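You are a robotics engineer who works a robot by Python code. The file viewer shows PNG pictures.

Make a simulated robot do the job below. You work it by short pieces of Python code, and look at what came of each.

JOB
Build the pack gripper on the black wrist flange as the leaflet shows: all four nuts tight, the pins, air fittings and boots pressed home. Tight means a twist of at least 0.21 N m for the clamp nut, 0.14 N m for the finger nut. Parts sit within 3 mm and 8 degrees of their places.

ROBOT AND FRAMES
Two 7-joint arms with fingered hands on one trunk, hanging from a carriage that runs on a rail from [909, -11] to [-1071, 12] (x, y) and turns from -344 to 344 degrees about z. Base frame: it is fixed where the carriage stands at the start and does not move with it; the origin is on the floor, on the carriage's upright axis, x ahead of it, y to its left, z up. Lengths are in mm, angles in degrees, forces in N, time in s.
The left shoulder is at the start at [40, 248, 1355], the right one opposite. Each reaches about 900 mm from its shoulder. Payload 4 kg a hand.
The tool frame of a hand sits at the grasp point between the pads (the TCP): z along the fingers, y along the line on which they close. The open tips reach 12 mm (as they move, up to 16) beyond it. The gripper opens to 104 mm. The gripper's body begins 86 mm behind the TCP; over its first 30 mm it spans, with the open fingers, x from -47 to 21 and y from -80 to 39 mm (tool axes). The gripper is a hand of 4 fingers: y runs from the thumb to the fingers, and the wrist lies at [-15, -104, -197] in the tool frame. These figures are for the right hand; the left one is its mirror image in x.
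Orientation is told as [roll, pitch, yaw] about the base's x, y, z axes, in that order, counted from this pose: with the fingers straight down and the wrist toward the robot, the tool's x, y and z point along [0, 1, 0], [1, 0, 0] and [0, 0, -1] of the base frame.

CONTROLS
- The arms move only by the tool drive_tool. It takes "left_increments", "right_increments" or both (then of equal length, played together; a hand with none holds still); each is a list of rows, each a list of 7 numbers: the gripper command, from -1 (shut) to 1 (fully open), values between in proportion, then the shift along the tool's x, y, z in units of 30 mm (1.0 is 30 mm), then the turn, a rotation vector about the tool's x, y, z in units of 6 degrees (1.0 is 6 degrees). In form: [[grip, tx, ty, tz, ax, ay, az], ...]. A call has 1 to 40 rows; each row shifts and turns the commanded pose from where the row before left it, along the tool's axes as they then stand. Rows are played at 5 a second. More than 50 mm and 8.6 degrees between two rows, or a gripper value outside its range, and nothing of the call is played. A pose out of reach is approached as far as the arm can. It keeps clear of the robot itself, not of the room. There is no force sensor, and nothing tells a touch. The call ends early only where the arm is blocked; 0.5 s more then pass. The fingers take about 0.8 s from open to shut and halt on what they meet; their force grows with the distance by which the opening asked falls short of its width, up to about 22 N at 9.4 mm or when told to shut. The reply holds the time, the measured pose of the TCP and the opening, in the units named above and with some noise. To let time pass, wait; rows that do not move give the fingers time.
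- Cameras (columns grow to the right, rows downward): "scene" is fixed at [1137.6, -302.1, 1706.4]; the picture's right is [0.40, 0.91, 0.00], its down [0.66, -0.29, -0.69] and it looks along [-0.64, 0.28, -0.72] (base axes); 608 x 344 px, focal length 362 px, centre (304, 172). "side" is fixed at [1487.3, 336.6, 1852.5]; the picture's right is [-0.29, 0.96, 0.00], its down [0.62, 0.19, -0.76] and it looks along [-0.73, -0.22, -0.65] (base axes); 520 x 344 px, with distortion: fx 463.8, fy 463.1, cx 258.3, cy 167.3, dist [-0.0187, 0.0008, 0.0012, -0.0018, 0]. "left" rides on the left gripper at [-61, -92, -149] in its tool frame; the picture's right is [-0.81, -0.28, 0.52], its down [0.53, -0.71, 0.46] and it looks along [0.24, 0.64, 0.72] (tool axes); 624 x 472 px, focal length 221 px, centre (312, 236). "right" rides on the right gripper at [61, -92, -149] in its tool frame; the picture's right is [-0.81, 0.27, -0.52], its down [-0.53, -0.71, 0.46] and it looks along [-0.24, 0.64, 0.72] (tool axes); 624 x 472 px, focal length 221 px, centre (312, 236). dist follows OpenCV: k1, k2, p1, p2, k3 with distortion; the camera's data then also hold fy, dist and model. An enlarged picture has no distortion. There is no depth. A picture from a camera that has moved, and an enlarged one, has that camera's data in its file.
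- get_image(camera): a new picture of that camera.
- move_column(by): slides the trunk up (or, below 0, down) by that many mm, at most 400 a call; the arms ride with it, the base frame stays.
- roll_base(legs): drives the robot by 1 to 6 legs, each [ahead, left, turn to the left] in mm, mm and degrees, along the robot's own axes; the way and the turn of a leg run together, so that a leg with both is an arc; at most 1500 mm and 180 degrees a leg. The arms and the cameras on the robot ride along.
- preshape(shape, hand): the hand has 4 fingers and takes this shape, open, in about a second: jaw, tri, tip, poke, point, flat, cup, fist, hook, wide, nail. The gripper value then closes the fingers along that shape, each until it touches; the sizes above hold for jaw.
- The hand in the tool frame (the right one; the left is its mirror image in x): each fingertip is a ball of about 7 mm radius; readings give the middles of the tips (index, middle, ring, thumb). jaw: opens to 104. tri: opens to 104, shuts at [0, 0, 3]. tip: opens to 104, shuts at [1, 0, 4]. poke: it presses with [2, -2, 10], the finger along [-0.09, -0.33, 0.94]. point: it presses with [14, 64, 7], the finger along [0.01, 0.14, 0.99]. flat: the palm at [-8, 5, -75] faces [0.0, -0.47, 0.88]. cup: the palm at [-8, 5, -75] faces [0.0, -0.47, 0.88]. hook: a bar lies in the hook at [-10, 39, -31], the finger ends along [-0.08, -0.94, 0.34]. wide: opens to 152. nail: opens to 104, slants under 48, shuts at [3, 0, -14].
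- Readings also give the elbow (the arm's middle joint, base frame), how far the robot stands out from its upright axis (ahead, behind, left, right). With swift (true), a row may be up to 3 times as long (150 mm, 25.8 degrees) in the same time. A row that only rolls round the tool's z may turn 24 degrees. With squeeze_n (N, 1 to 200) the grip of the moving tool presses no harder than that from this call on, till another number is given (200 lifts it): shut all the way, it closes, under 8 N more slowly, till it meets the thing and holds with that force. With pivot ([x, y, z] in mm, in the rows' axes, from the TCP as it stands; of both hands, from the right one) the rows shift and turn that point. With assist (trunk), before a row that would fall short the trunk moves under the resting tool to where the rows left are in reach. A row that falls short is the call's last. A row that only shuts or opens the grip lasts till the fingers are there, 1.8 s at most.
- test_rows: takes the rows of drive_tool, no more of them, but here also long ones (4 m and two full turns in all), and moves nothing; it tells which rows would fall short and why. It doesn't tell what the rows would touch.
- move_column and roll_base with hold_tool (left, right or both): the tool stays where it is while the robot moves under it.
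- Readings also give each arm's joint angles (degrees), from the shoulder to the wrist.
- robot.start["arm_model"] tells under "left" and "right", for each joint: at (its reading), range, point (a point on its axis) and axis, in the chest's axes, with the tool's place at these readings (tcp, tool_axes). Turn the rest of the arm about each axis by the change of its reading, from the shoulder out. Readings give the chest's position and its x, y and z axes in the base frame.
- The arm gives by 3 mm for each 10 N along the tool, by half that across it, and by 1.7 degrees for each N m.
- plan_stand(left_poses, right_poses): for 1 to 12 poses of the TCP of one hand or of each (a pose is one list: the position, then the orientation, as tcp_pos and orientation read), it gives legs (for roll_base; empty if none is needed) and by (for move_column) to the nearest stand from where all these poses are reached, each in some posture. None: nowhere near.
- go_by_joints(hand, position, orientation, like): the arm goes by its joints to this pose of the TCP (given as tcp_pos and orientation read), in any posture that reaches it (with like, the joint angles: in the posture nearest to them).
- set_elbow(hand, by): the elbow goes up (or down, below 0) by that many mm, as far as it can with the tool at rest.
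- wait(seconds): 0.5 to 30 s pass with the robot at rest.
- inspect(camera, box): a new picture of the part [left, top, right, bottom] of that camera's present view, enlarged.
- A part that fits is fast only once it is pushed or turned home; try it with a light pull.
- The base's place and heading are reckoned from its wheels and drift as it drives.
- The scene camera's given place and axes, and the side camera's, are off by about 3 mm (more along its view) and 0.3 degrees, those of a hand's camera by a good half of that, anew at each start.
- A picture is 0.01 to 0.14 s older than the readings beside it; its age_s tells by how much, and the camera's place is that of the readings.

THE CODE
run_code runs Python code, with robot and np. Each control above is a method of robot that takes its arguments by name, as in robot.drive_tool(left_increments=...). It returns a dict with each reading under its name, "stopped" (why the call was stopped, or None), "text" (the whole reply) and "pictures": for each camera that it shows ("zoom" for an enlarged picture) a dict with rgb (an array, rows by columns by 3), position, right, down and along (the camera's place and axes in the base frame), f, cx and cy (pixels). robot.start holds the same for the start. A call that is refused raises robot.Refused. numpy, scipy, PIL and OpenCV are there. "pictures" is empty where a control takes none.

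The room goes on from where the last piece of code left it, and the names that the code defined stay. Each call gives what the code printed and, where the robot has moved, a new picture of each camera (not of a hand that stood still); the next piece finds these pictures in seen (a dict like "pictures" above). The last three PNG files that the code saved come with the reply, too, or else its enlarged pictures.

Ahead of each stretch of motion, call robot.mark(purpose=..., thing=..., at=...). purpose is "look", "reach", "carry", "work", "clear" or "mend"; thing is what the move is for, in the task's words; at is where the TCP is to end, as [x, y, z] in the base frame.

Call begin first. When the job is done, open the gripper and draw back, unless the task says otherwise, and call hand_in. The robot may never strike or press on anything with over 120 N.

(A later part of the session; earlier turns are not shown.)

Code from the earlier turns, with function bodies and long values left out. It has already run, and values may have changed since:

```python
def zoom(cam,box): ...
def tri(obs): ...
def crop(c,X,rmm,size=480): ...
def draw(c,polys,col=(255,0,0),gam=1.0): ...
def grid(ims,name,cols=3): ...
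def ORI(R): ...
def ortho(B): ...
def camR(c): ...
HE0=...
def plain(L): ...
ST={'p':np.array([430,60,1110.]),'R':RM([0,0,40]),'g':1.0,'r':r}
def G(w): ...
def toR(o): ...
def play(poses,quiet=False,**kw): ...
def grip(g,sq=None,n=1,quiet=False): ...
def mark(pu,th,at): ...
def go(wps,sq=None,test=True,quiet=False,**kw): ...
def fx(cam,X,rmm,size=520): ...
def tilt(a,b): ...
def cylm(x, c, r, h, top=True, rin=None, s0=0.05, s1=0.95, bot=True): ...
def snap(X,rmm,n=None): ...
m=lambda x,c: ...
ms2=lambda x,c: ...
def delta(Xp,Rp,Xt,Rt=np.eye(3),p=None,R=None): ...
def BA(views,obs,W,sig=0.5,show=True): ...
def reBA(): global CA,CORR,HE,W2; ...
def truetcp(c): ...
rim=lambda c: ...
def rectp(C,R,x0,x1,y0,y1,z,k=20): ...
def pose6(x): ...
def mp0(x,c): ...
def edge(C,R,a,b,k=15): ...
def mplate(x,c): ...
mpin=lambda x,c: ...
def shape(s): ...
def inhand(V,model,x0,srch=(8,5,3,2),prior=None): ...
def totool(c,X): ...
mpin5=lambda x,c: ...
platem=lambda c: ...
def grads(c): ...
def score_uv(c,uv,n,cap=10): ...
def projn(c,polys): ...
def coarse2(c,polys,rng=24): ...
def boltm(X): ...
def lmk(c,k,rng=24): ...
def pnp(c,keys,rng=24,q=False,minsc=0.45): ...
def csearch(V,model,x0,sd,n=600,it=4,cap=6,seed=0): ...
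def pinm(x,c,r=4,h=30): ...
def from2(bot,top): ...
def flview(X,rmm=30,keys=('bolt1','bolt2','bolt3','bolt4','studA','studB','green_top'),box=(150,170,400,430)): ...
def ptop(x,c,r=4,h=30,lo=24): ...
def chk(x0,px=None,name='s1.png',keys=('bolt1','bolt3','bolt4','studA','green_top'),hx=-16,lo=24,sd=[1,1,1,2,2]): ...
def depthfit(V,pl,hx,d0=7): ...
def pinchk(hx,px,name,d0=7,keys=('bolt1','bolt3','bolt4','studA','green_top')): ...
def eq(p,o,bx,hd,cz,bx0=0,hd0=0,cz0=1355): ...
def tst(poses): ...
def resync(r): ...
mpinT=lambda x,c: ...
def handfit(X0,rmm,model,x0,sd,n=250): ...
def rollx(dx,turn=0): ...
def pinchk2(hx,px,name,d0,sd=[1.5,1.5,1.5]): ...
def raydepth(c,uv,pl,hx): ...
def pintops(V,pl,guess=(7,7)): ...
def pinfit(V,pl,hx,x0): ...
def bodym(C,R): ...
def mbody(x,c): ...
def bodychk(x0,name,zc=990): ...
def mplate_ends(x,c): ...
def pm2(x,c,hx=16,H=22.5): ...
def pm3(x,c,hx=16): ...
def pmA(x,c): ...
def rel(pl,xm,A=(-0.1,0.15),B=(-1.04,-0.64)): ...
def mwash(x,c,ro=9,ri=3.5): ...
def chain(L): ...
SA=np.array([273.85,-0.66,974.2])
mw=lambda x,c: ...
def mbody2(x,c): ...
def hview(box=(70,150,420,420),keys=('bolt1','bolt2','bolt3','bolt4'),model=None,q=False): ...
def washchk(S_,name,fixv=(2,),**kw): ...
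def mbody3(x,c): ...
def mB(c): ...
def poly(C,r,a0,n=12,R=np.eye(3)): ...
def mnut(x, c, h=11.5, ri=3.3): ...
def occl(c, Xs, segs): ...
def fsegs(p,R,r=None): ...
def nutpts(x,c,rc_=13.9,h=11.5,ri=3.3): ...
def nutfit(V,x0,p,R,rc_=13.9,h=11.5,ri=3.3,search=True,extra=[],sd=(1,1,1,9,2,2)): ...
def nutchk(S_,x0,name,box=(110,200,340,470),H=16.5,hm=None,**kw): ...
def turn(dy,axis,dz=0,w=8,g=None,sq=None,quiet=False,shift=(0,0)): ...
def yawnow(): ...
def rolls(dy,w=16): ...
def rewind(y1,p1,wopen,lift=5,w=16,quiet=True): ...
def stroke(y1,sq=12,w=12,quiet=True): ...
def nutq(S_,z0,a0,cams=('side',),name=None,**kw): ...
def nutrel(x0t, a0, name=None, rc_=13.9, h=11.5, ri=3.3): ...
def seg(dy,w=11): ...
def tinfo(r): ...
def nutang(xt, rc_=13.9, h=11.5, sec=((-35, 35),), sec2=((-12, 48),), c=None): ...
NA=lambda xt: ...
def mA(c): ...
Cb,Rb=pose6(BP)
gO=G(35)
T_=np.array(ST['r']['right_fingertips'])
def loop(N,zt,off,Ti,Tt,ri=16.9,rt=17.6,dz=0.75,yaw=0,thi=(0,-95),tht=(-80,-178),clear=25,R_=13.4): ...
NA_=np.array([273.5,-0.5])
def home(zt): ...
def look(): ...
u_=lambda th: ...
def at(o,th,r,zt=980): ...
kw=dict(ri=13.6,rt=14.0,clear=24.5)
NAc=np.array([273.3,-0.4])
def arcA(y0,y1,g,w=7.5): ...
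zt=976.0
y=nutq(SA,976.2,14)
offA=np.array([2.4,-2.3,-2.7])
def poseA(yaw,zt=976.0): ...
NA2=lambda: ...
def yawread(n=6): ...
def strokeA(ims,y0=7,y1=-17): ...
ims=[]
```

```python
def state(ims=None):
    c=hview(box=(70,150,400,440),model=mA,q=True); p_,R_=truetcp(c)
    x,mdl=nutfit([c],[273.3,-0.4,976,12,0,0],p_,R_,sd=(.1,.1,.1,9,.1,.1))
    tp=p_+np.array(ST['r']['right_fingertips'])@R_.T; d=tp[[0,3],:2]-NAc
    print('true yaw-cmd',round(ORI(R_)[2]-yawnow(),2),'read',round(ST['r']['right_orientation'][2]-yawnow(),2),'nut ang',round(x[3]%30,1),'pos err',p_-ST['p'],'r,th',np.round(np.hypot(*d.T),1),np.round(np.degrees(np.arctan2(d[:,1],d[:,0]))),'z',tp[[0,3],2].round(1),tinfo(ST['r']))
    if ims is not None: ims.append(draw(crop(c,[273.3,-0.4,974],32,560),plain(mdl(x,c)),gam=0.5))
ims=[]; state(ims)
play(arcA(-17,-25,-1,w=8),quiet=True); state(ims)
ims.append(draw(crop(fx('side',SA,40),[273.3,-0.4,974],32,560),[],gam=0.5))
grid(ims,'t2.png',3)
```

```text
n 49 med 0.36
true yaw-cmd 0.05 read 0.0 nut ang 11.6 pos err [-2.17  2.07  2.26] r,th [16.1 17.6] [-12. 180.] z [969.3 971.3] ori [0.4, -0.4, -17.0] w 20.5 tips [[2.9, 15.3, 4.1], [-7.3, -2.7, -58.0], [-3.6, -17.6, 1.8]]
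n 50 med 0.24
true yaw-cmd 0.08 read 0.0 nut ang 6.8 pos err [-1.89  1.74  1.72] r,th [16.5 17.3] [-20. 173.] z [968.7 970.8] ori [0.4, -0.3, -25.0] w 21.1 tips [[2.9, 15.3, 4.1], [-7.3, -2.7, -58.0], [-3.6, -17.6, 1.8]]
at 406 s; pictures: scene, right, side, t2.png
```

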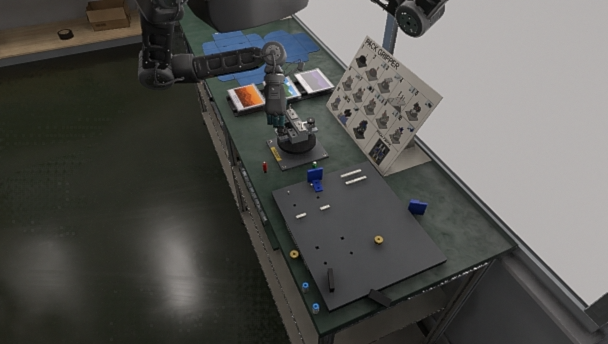

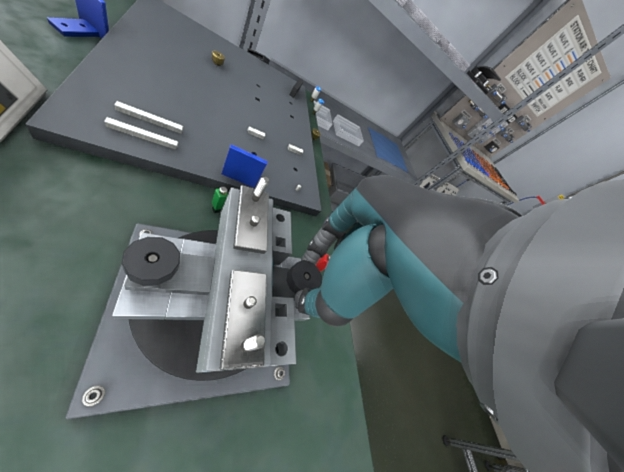

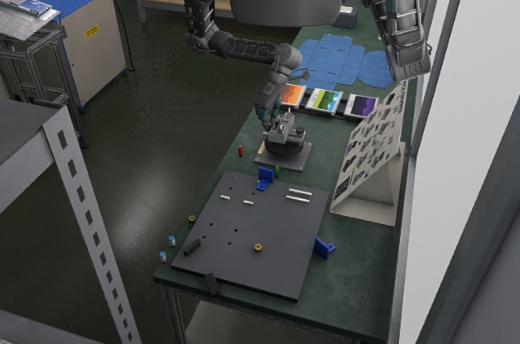

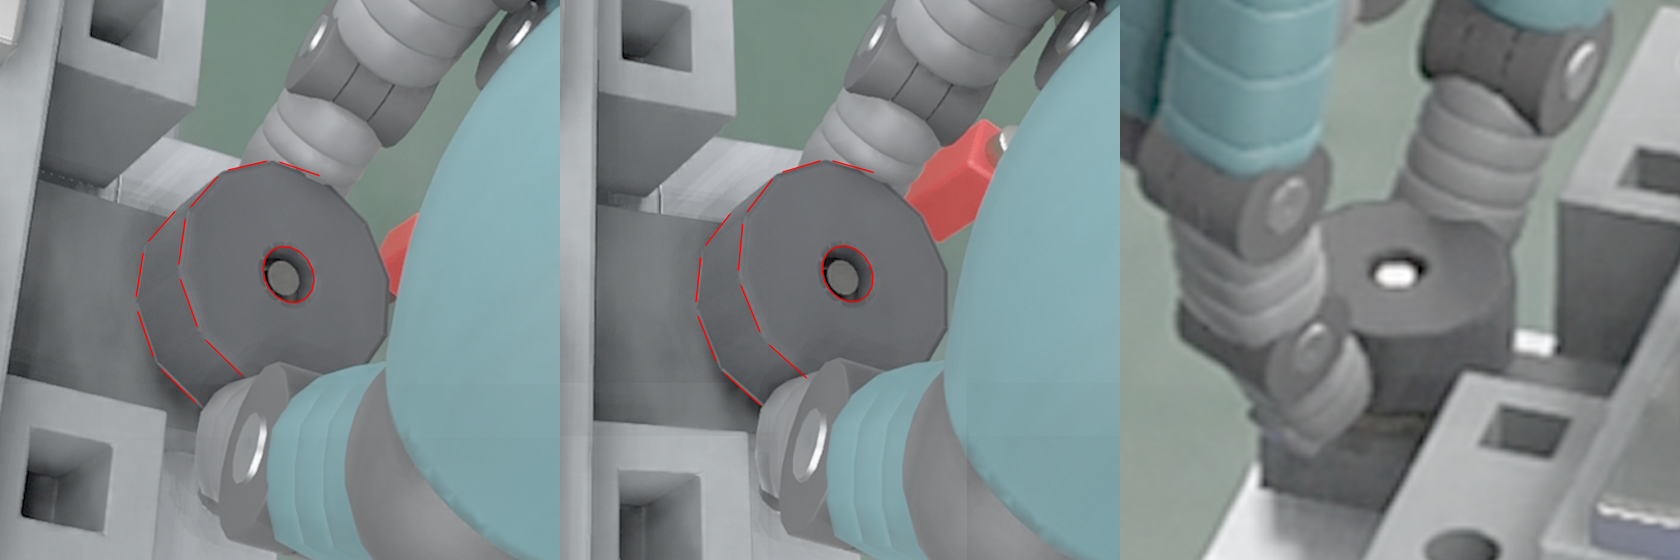

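```python
ims=[]
play(arcA(-25,-32,-1,w=8),quiet=True); state(ims); print(ST['r']['right_joint angles'])
ims.append(draw(crop(fx('side',SA,40),[273.3,-0.4,974],32,560),[],gam=0.5))
grid(ims,'t1.png',3)
```

```text
n 24 med 0.16
true yaw-cmd -0.04 read -0.1 nut ang 22.2 pos err [-1.2   2.18  3.18] r,th [12.9 14.1] [-32. 144.] z [970.8 971.9] ori [0.4, -0.5, -32.1] w 16.9 tips [[0.8, 11.4, 3.5], [-7.3, -2.7, -58.0], [1.8, -15.6, 2.2]]
[-32.7, 8.1, -60.7, 123.0, -62.5, -102.7, 93.2]
at 407 s; pictures: scene, right, side, t1.png
```

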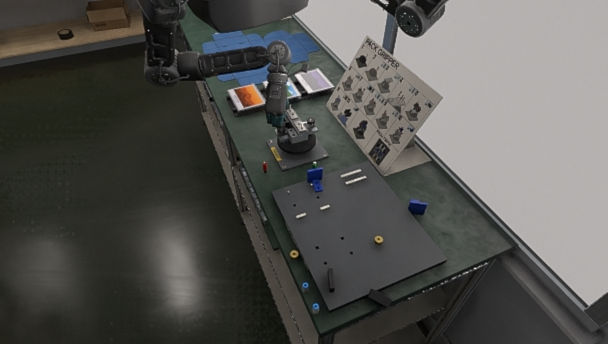

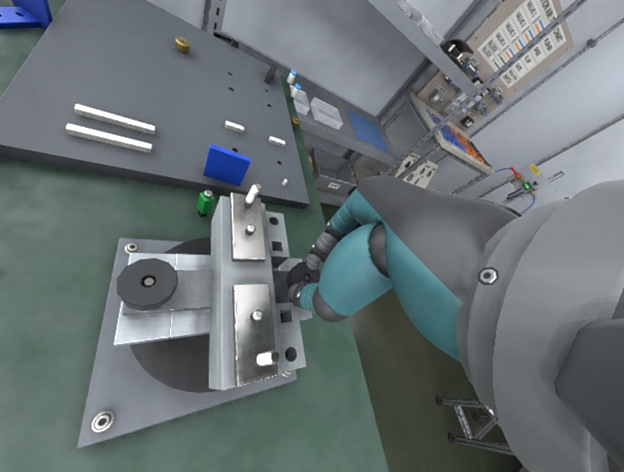

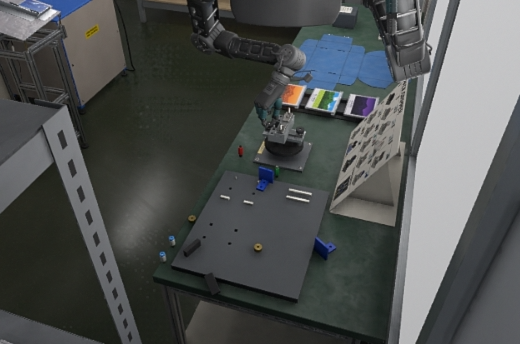

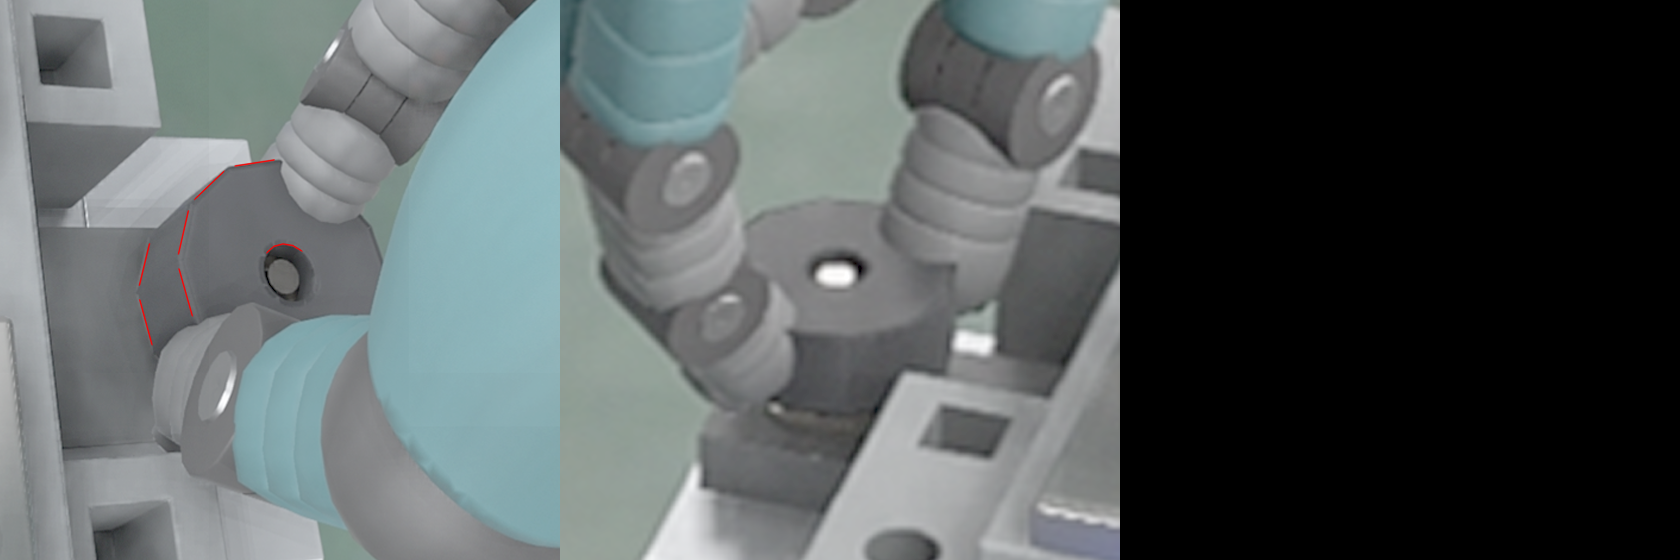

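```python
play([poseA(-31)+(G(19),),poseA(-27)+(G(23),),poseA(-21)+(G(27),),poseA(-15)+(G(30),)],quiet=True,squeeze_n=200)
ims=[]; state(ims)
p,Rr=poseA(-12); go([(p+[0,-1,17],Rr,G(34))],v=10,quiet=True)
shape('tri')
go([(p+[0,-1,13],Rr,G(30))],v=4); grip(G(30),quiet=True)
state(ims); ims.append(draw(crop(fx('side',SA,40),[273.3,-0.4,980],32,560),[],gam=0.5))
grid(ims,'t2.png',3)
```

```text
n 49 med 0.28
true yaw-cmd -0.35 read -0.5 nut ang 29.0 pos err [-3.32  2.12  1.85] r,th [21.5 23.5] [-19. 168.] z [969.  969.8] ori [0.1, -0.1, -15.5] w 29.2 tips [[0.5, 21.9, 3.9], [-8.7, -3.8, -46.5], [0.5, -23.0, 3.0]]
t 410.2 tcp [273.3, -3.2, 990.2] [-0.1, 0.0, -12.6] err [-2.5  1.9  2.2] w 97.3 | q [-31.2, 16.6, -64.1, 130.1, -58.6, -96.1, 80.2] elbow [75.5, -333.9, 1147.7]
   tips [[7.4, 56.6, 2.8], [-9.6, 54.8, 5.0], [-24.9, -6.7, -54.8], [0.0, -58.6, 2.1]] chest [110.3, -1.6, 1428.8] stopped: None
t 410.9 tcp [271.7, -3.3, 984.8] [-0.1, 0.0, -12.6] err [-4.1  1.8  0.8] w 59.1 | q [-31.3, 16.9, -63.9, 129.7, -58.4, -95.6, 80.7] elbow [74.4, -335.3, 1150.1]
   tips [[8.8, 37.2, 3.4], [-9.0, 38.6, 4.2], [-24.9, -6.7, -54.8], [0.0, -36.0, 3.1]] chest [110.3, -1.6, 1428.8] stopped: None
n 56 med 0.32
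true yaw-cmd -0.71 read -0.6 nut ang 27.0 pos err [-4.74  2.29  3.57] r,th [19.7 23.5] [  6. 174.] z [983.8 985.9] ori [-0.1, 0.0, -12.6] w 33.2 tips [[9.1, 20.4, 3.4], [-9.0, 20.9, 3.1], [0.0, -21.7, 2.0]]
at 412 s; pictures: scene, right, side, t2.png
```

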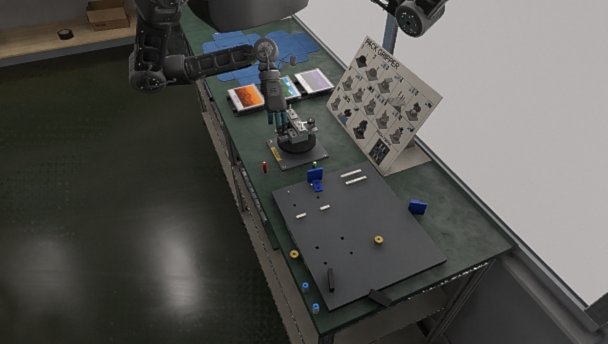

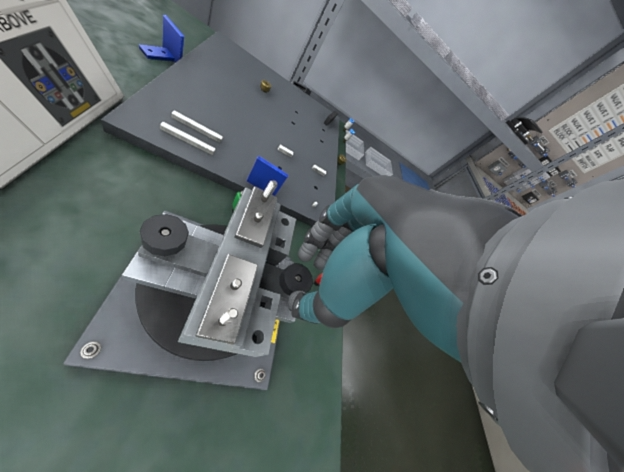

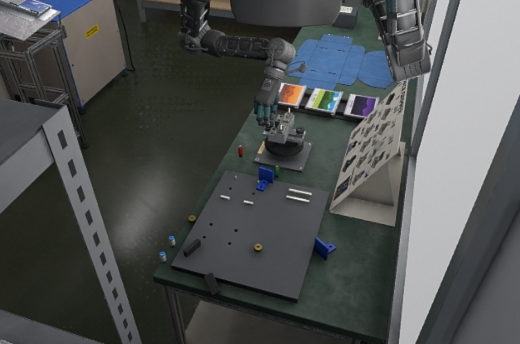

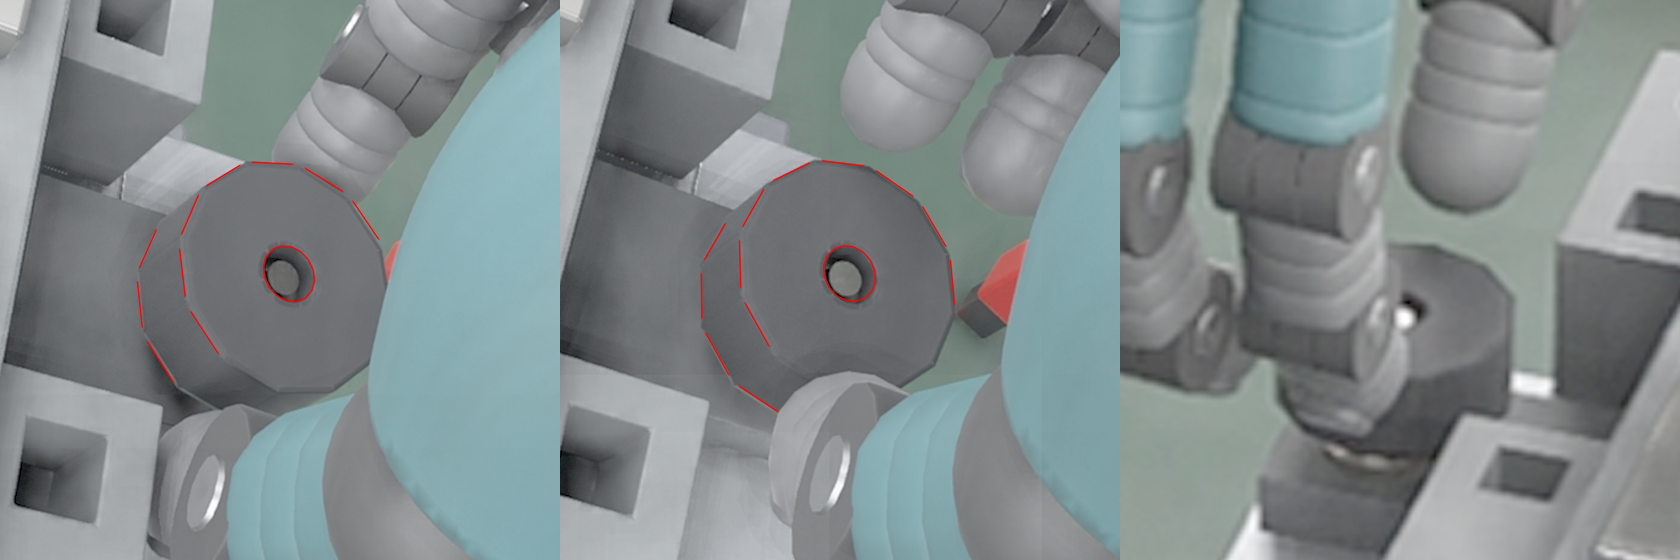

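```python
offA=np.array([4.3,-2.2,-3.2])
def poseA(yaw,zt=975.9,ex=1.0): return np.r_[NAc,zt]+offA-toR(yaw)@np.array([ex,0.0,-1.6]),toR(yaw+0.5)
p,Rr=poseA(-11); mark('work','clamp nut',p)
go([(p+[0,0,7],Rr,G(30)),(p,Rr,G(30))],v=4,blend=2,quiet=True)
grip(-1,200,quiet=True); ims=[]; state(ims)
play(arcA(-11,-29,-1,w=6),quiet=True); state(ims)
ims.append(draw(crop(fx('side',SA,40),[273.3,-0.4,974],32,560),[],gam=0.5))
grid(ims,'t1.png',3)
```

```text
n 45 med 0.32
true yaw-cmd -0.48 read -0.6 nut ang 28.8 pos err [-3.3   3.17  2.16] r,th [18.  18.2] [ 22. 170.] z [968.7 970.6] ori [0.0, 0.0, -11.1] w 18.6 tips [[9.7, 14.2, 4.6], [-8.8, 15.6, 3.3], [-0.4, -19.0, 2.6]]
n 24 med 0.17
true yaw-cmd -0.29 read -0.3 nut ang 28.9 pos err [-3.95  3.61  2.57] r,th [13.2 13.8] [ 20. 154.] z [970.9 971.7] ori [0.4, 0.0, -28.8] w 12.9 tips [[9.6, 9.0, 2.9], [-9.7, 10.9, 2.8], [-1.1, -13.4, 2.0]]
at 415 s; pictures: scene, right, side, t1.png
```

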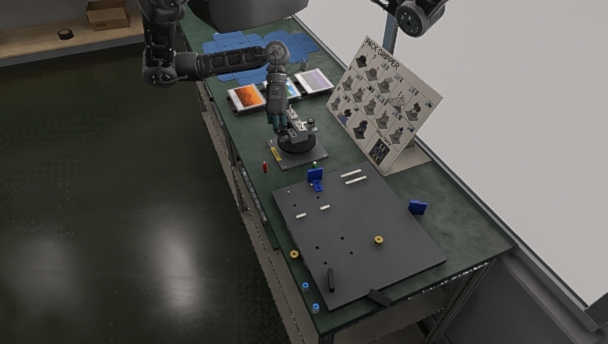

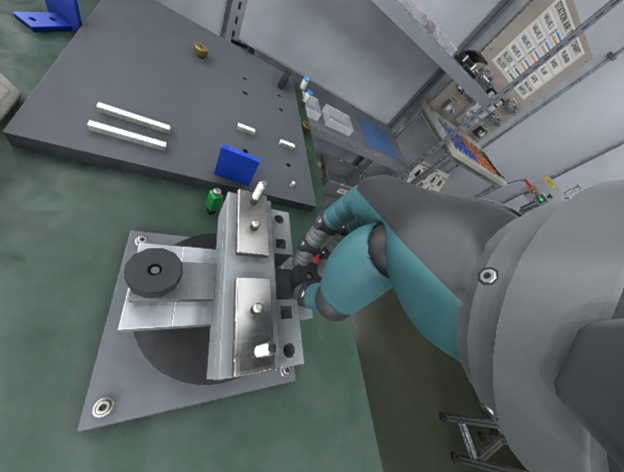

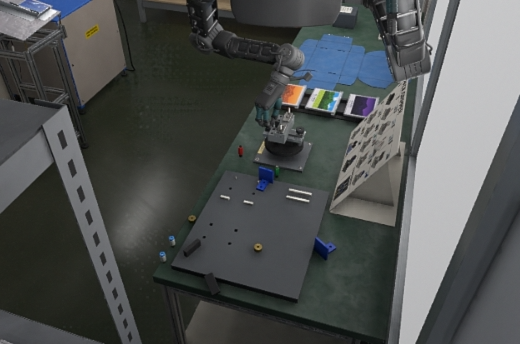

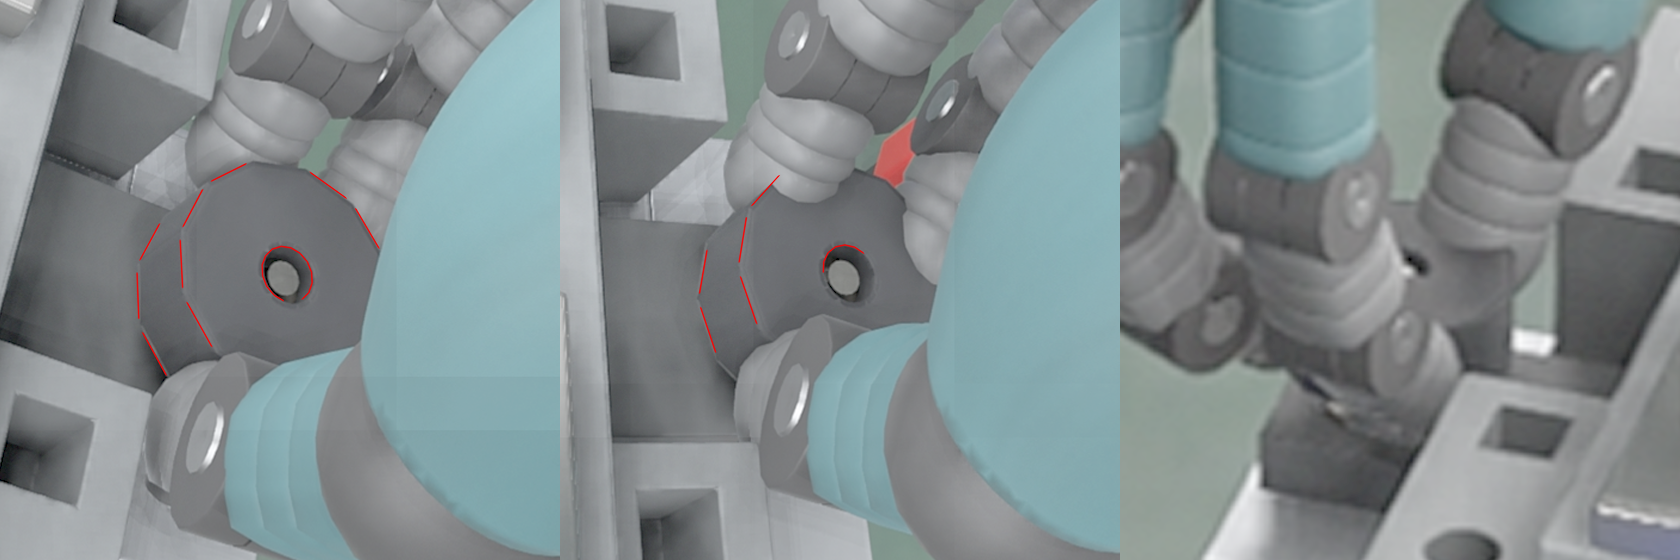

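```python
offA=np.array([3.8,-3.5,-2.6])
play([poseA(-28)+(G(17),),poseA(-25)+(G(22),),poseA(-20)+(G(26),),poseA(-15)+(G(28),),poseA(-10)+(G(28),),poseA(-12)+(G(28),)],quiet=True,squeeze_n=200)
ims=[]; state(ims)
grip(-1,200,quiet=True); state(ims)
for yy in(-15.5,-19,-22.5):
    play([poseA(yy)+(-1,)],quiet=True); state(ims)
grid(ims,'t2.png',3)
```

```text
n 51 med 0.38
true yaw-cmd 0.08 read 0.0 nut ang 27.9 pos err [-3.31  2.64  2.33] r,th [22.8 21.9] [  6. 174.] z [969.4 970.8] ori [-0.1, -0.1, -11.5] w 28.7 tips [[8.6, 21.1, 4.7], [-8.7, 20.7, 3.7], [-0.4, -22.4, 3.2]]
n 47 med 0.31
true yaw-cmd 0.04 read -0.1 nut ang 28.7 pos err [-2.97  2.12  2.48] r,th [19.9 19.9] [  5. 174.] z [969.3 970.8] ori [-0.1, -0.1, -11.6] w 22.5 tips [[7.9, 18.0, 4.9], [-7.2, 15.4, 3.1], [0.2, -20.9, 3.3]]
n 50 med 0.43
true yaw-cmd -0.19 read -0.2 nut ang 28.2 pos err [-3.79  2.22  2.08] r,th [18.9 18.8] [  7. 174.] z [969.9 970.3] ori [-0.1, 0.0, -15.2] w 20.2 tips [[9.3, 17.2, 3.9], [-8.9, 14.1, 2.8], [-0.8, -18.9, 3.4]]
n 42 med 0.24
true yaw-cmd -0.05 read -0.2 nut ang 28.1 pos err [-3.79  2.53  2.2 ] r,th [19.  18.8] [  4. 170.] z [970.1 970.4] ori [0.0, -0.2, -18.7] w 18.8 tips [[9.3, 17.2, 3.9], [-8.9, 14.1, 2.8], [-0.8, -18.9, 3.4]]
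n 47 med 0.31
true yaw-cmd 0.1 read 0.1 nut ang 28.0 pos err [-3.44  2.42  2.26] r,th [19.  17.8] [  3. 172.] z [969.8 971.1] ori [0.1, -0.3, -21.9] w 17.4 tips [[10.0, 16.4, 4.3], [-7.7, 14.4, 2.9], [-2.5, -18.0, 2.7]]
at 420 s; pictures: scene, right, side, t2.png
```

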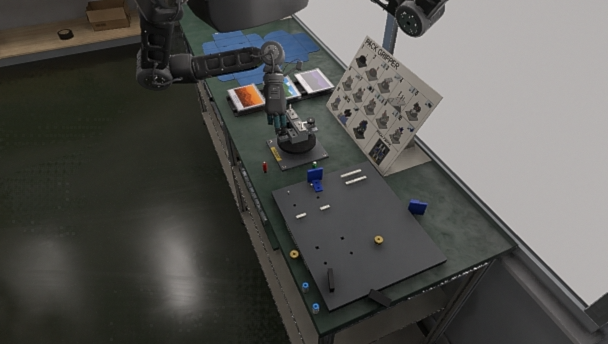

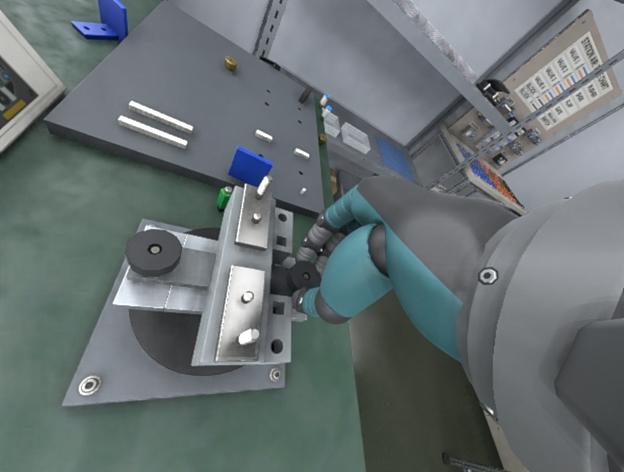

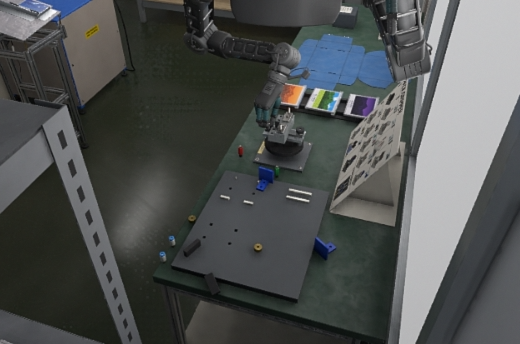

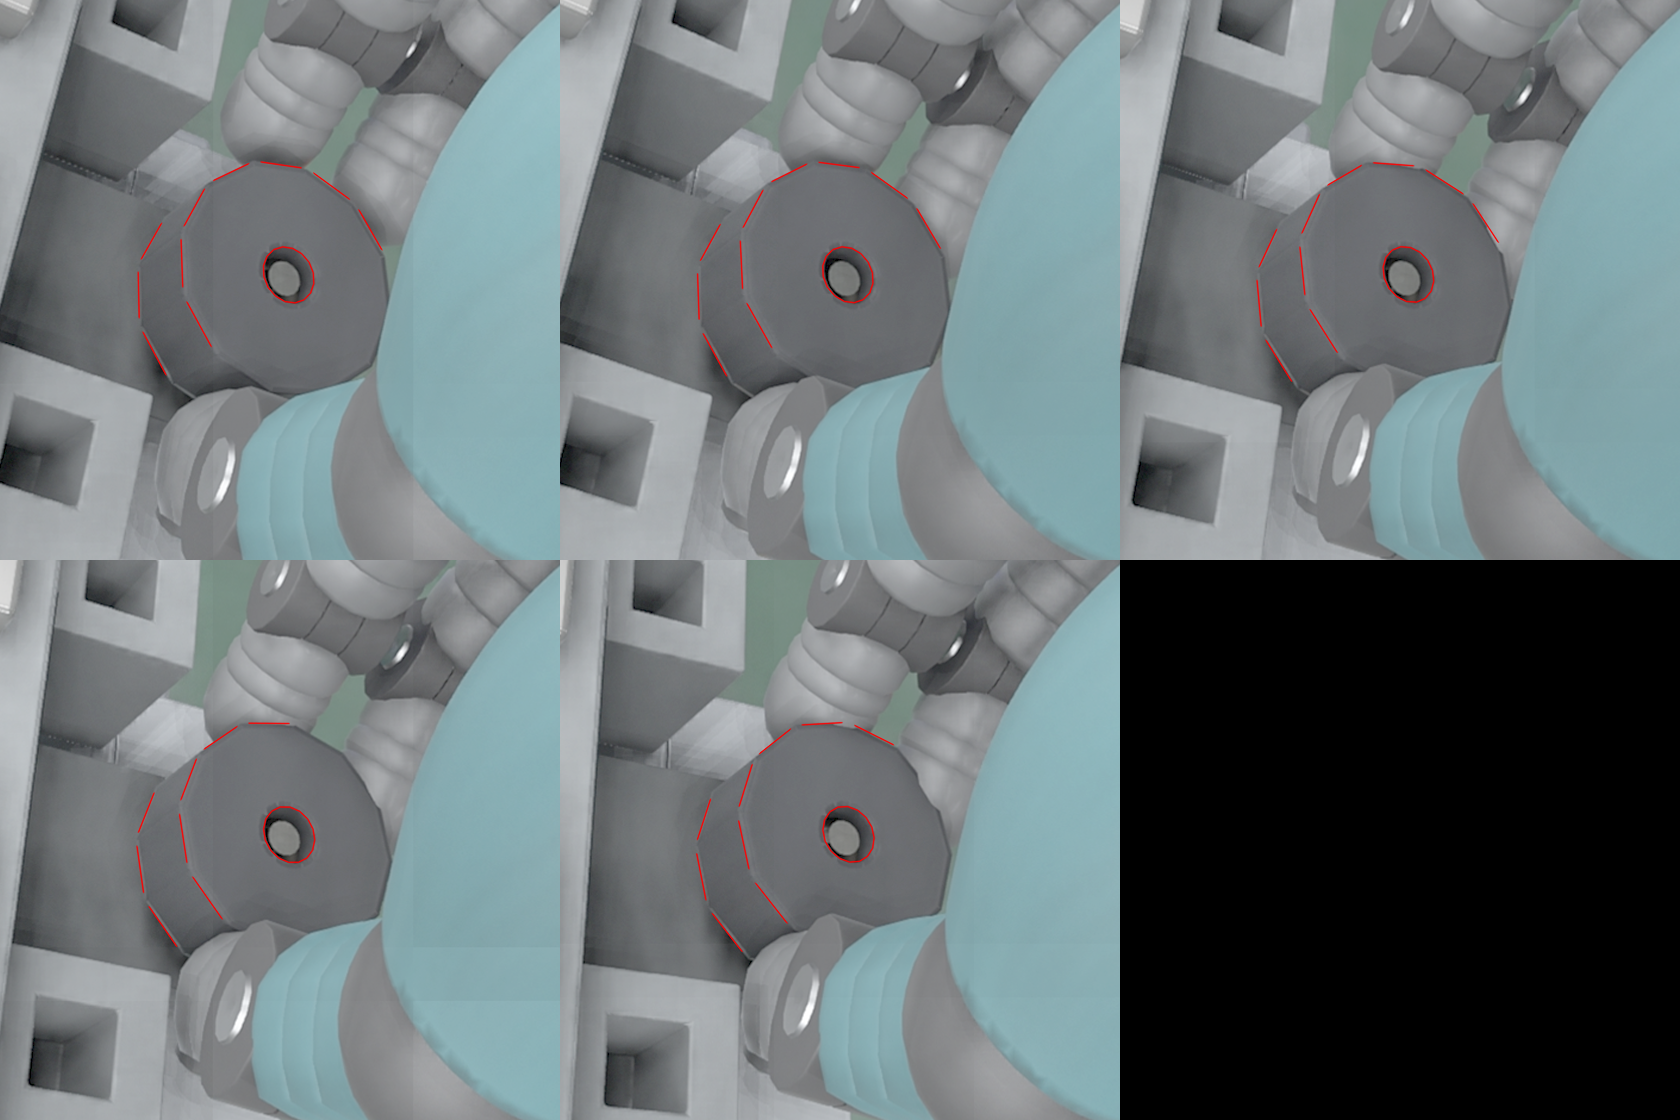

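```python
ims=[]
for yy in(-26,):
    play([poseA(yy)+(-1,)],quiet=True); state(ims)
ims.append(draw(crop(fx('side',SA,40),[273.3,-0.4,974],32,560),[],gam=0.5))
grid(ims,'t1.png',3)
```

```text
n 45 med 0.33
true yaw-cmd 0.1 read 0.1 nut ang 26.1 pos err [-3.53  3.03  1.75] r,th [19.  18.1] [  2. 167.] z [969.3 971.5] ori [0.1, -0.3, -25.4] w 17.6 tips [[10.0, 16.4, 4.3], [-9.1, 12.8, 3.1], [-2.5, -18.1, 1.8]]
at 421 s; pictures: scene, right, side, t1.png
```

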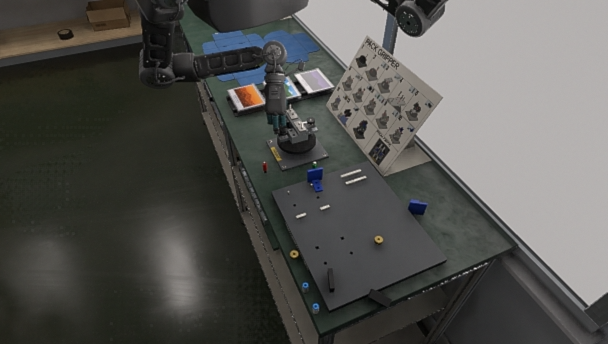

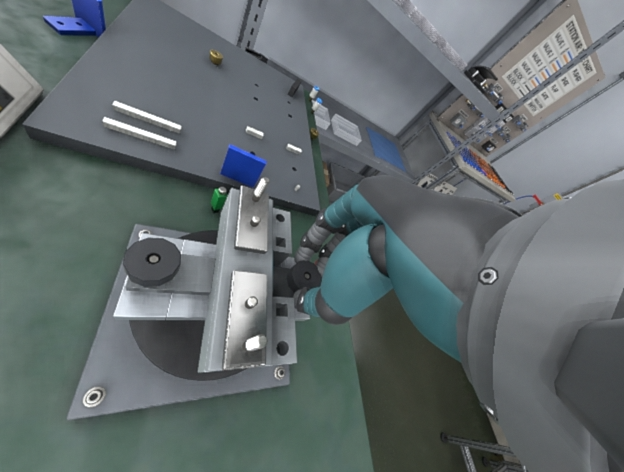

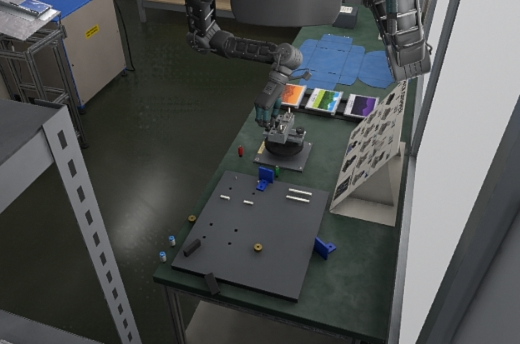

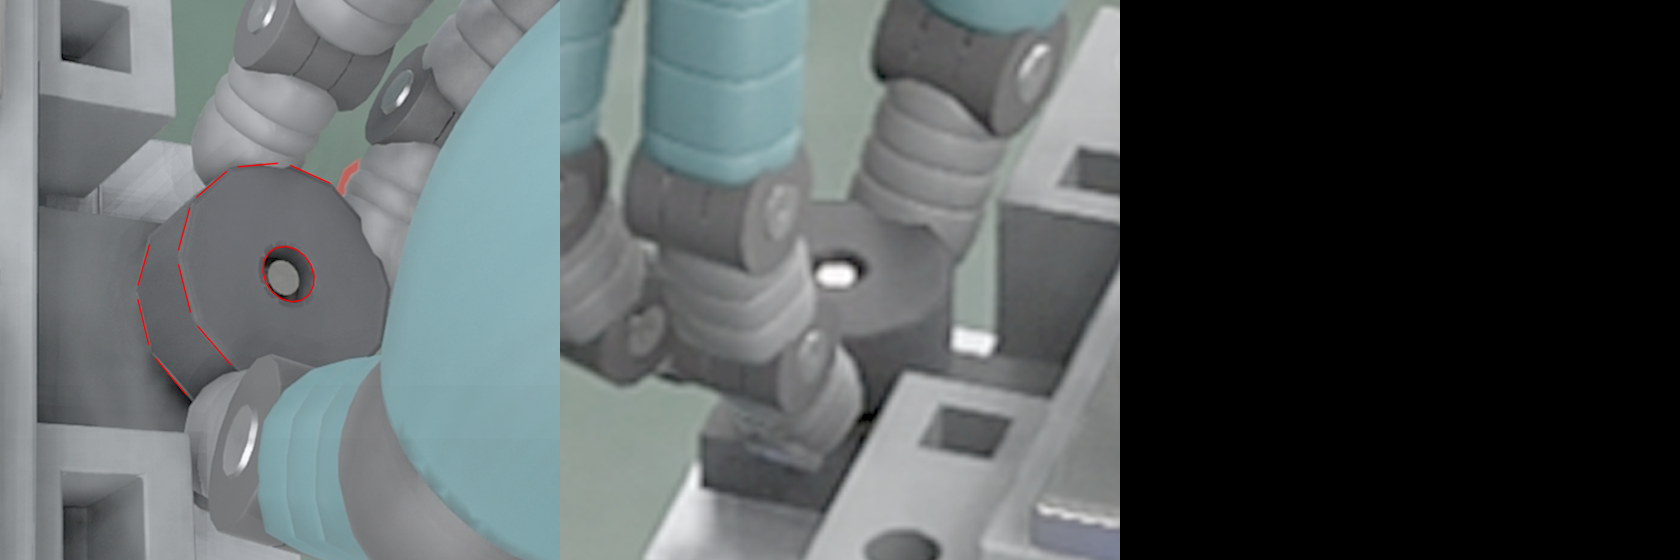

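```python
c=hview(box=(70,150,400,440),model=mA,q=True); cs_=fx('side',SA+[15,0,10],50); ce=fx('scene',SA+[15,0,10],50)
X0=np.array([288,-5,982.]); CR=[crop(k,X0,32,660) for k in(c,ce,cs_)]
grid([draw(k,[],gam=0.55) for k in CR],'t2.png',3)
```

```text
at 421 s; pictures: t2.png
```

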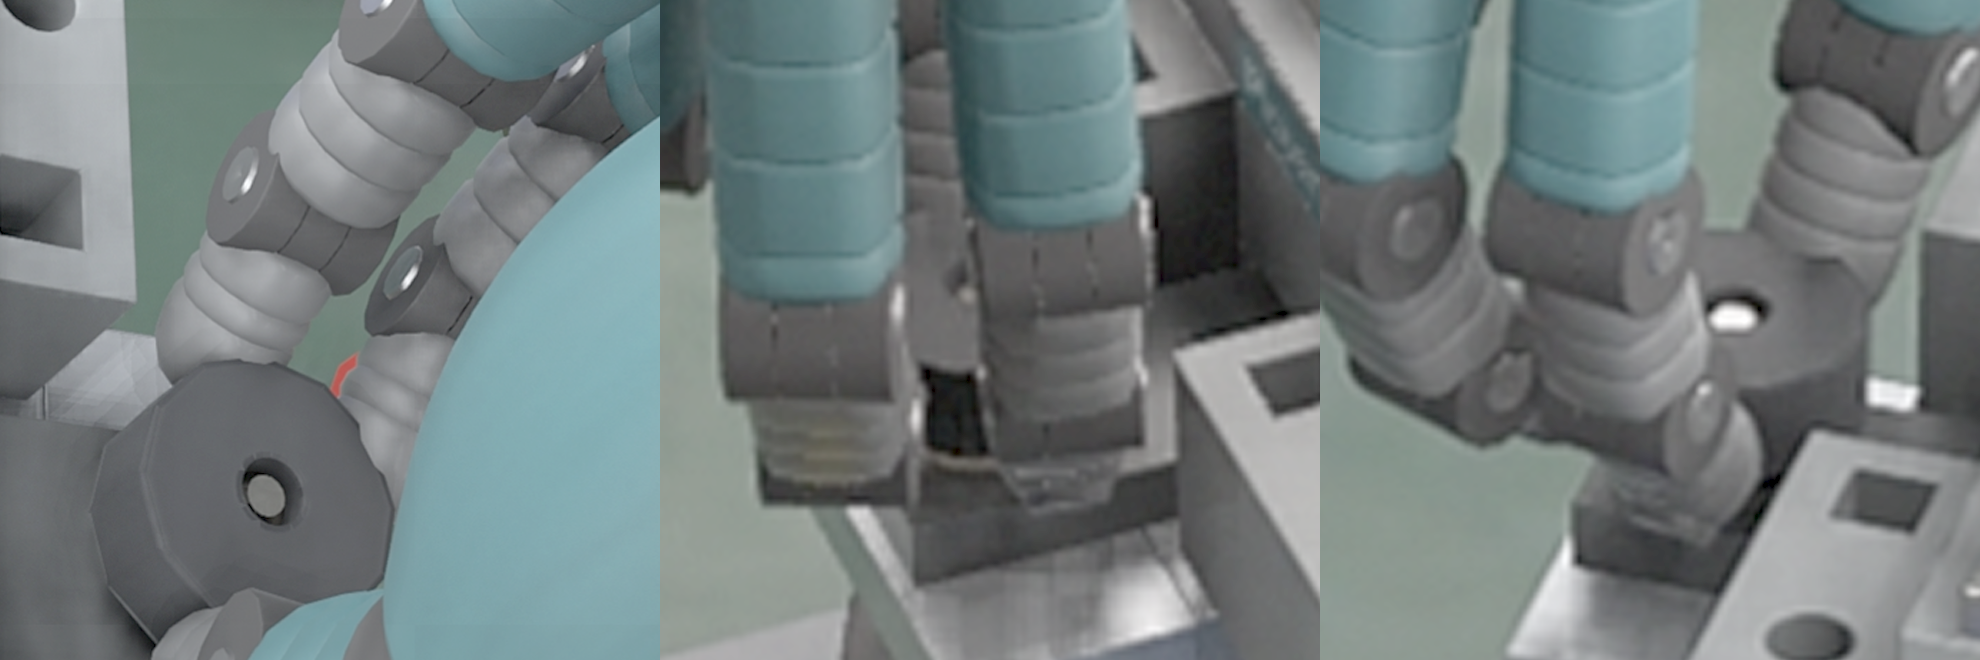

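```python
X,res=tri([(CR[0],239,175),(CR[2],1706-1320,402),(CR[1],1141-660,380)]); print('DIP side face',X,res,totool(c,X))
X,res=tri([(CR[0],375,2),(CR[2],1664-1320,237),(CR[1],1146-660,240)]); print('PIP side face',X,res,totool(c,X))
print(truetcp(c)[0], Cb+Rb@[18,-38,26],Cb+Rb@[-18,-38,26])
```

```text
DIP side face [302.29   4.8  984.13] [0.15 0.83 0.78] [ 18.47  23.59 -10.48]
PIP side face [ 309.11    2.79 1007.  ] [0.4  1.23 1.2 ] [ 19.67  30.75 -33.3 ]
[273.13  -1.76 973.45] [290.99  12.44 975.74] [255.    13.24 975.74]
at 421 s; pictures: none, as the robot has not moved
```

```python
ims=[]
play([poseA(-29)+(-1,)],quiet=True); state(ims)
def strokeT(y0=-5.5,y1=-29):
    play([poseA(y1+3)+(G(17),),poseA(y1+6)+(G(23),),poseA(y1+11)+(G(27),),poseA(y1+17)+(G(28),),poseA(y0)+(G(28),)],quiet=True,squeeze_n=200)
    grip(-1,200,n=5,quiet=True); state(ims)
    play(arcA(y0,y1,-1,w=6),quiet=True); state(ims)
strokeT()
grid(ims,'t1.png',3)
```

```text
n 38 med 0.17
true yaw-cmd 0.08 read 0.1 nut ang 27.1 pos err [-3.41  2.38  2.04] r,th [18.1 17.2] [ -6. 162.] z [970.4 971.5] ori [0.2, -0.2, -28.4] w 17.0 tips [[8.6, 15.9, 3.5], [-9.9, 12.4, 2.7], [-1.4, -17.8, 2.1]]
n 43 med 0.27
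true yaw-cmd -0.27 read -0.3 nut ang 28.2 pos err [-3.34  1.42  1.85] r,th [17.8 17.7] [  14. -173.] z [969.7 970.4] ori [0.0, -0.1, -5.3] w 18.7 tips [[8.9, 16.2, 3.9], [-9.6, 13.7, 2.7], [-0.6, -18.0, 3.1]]
n 45 med 0.31
true yaw-cmd 0.27 read 0.2 nut ang 23.5 pos err [-3.18  2.11  1.78] r,th [18.2 17.6] [  3. 178.] z [969.6 972.1] ori [0.1, -0.2, -28.3] w 15.4 tips [[11.5, 14.3, 4.0], [-9.1, 11.5, 2.9], [-5.9, -17.0, 1.3]]
at 426 s; pictures: scene, side, t1.png
```

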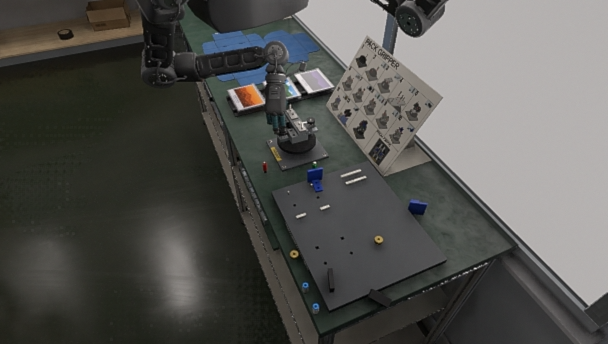

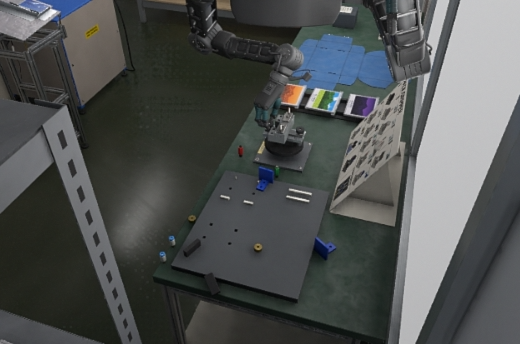

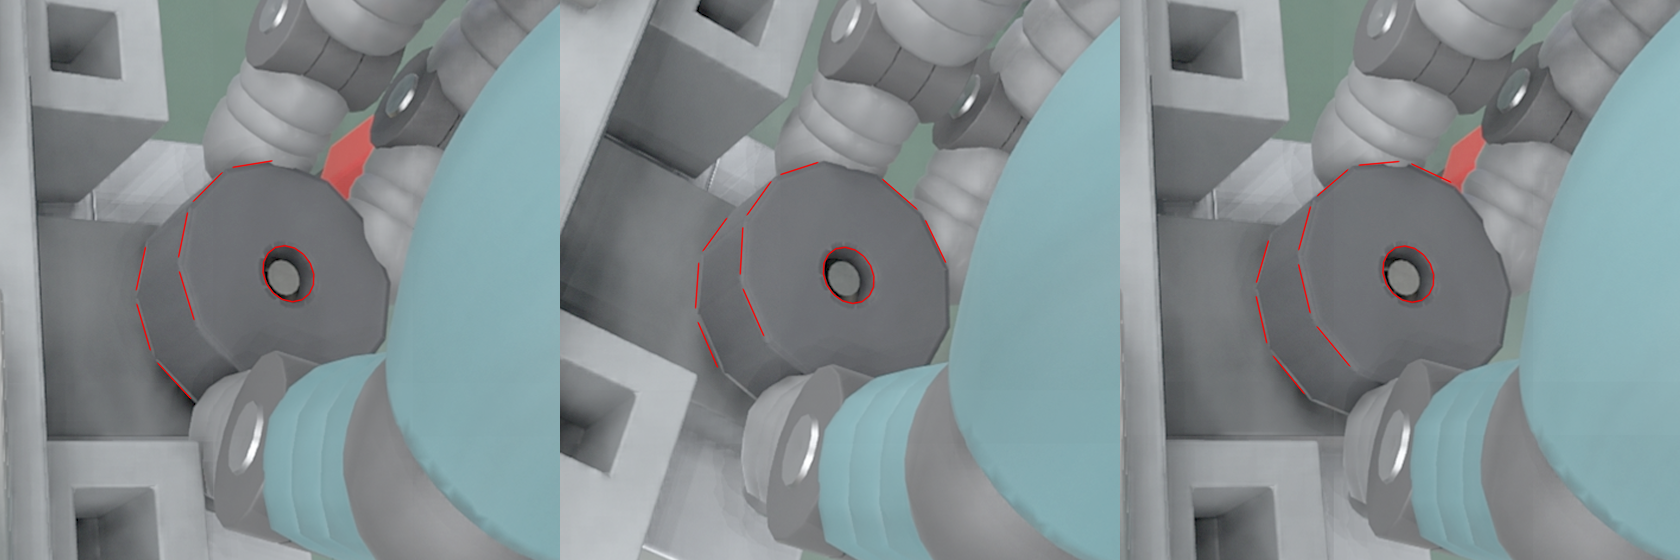

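```python
ims=[]
play(arcA(-29,-35,-1,w=6),quiet=True); state(ims); print(ST['r']['right_joint angles'])
grid(ims,'t2.png',3)
```

```text
n 43 med 0.18
true yaw-cmd 0.34 read 0.4 nut ang 13.8 pos err [-4.26  1.64  1.99] r,th [18.4 18.1] [-11. 169.] z [969.8 971.2] ori [0.1, -0.2, -34.1] w 15.3 tips [[10.0, 16.3, 4.0], [-9.1, 11.5, 2.9], [-4.4, -17.3, 2.4]]
[-33.4, 7.0, -60.0, 122.7, -63.1, -103.2, 94.1]
at 427 s; pictures: scene, right, side, t2.png
```

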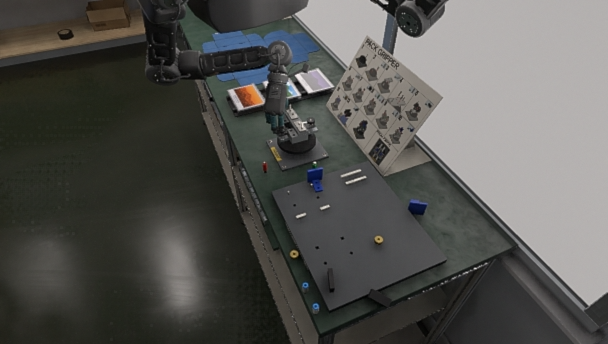

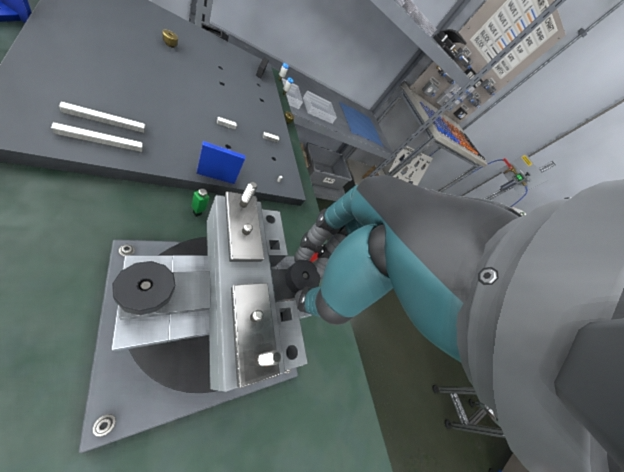

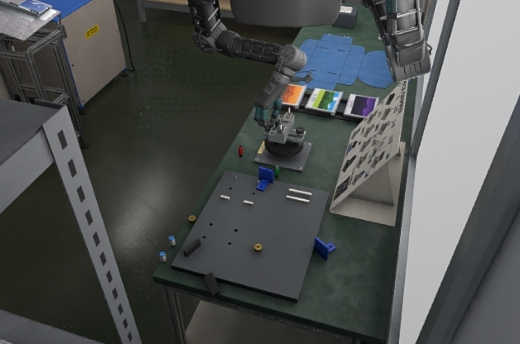

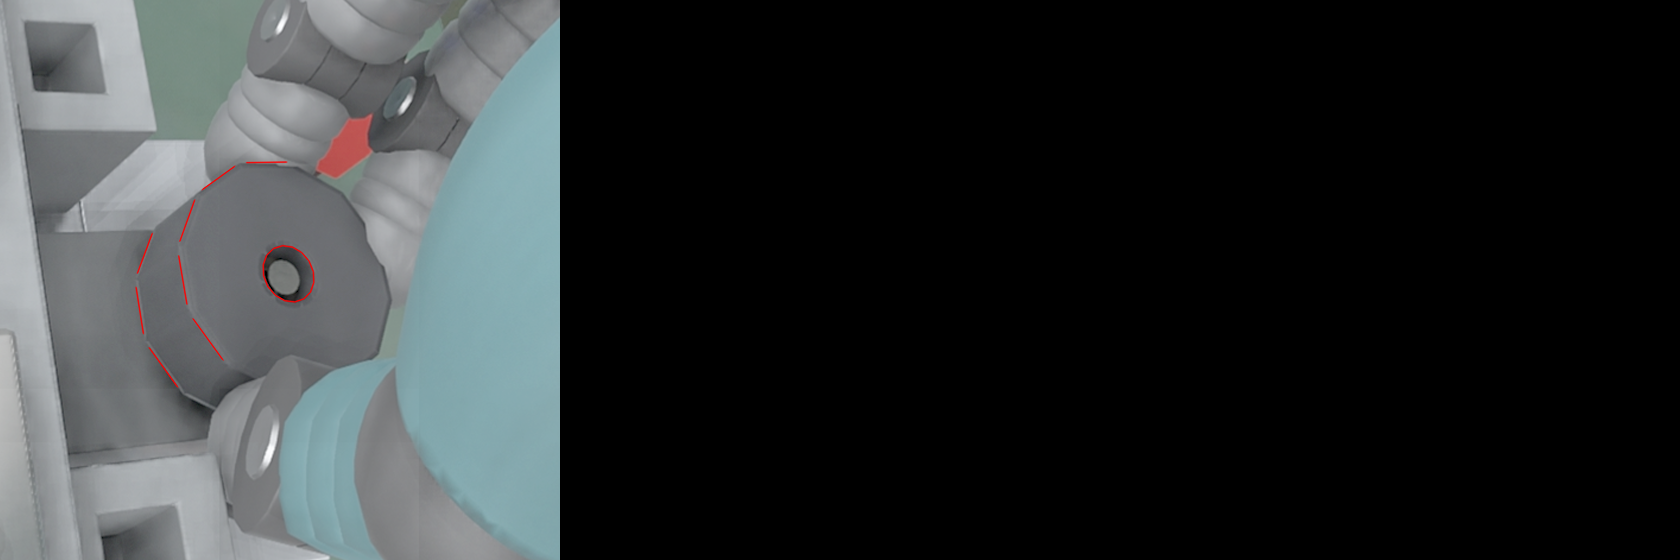

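```python
ims=[]
play(arcA(-35,-40,-1,w=6),quiet=True); state(ims); print(ST['r']['right_joint angles'])
grid(ims,'t1.png',3)
```

```text
n 45 med 0.29
true yaw-cmd -0.03 read -0.1 nut ang 23.7 pos err [-6.93 -0.36  1.95] r,th [14.7 13.9] [-25. 170.] z [968.5 971. ] ori [-0.1, 0.0, -39.6] w 11.0 tips [[9.7, 14.2, 5.2], [-8.7, 3.9, 0.7], [-1.0, -12.1, 2.6]]
[-34.2, 4.6, -58.9, 121.6, -63.9, -105.2, 97.0]
at 428 s; pictures: scene, right, side, t1.png
```

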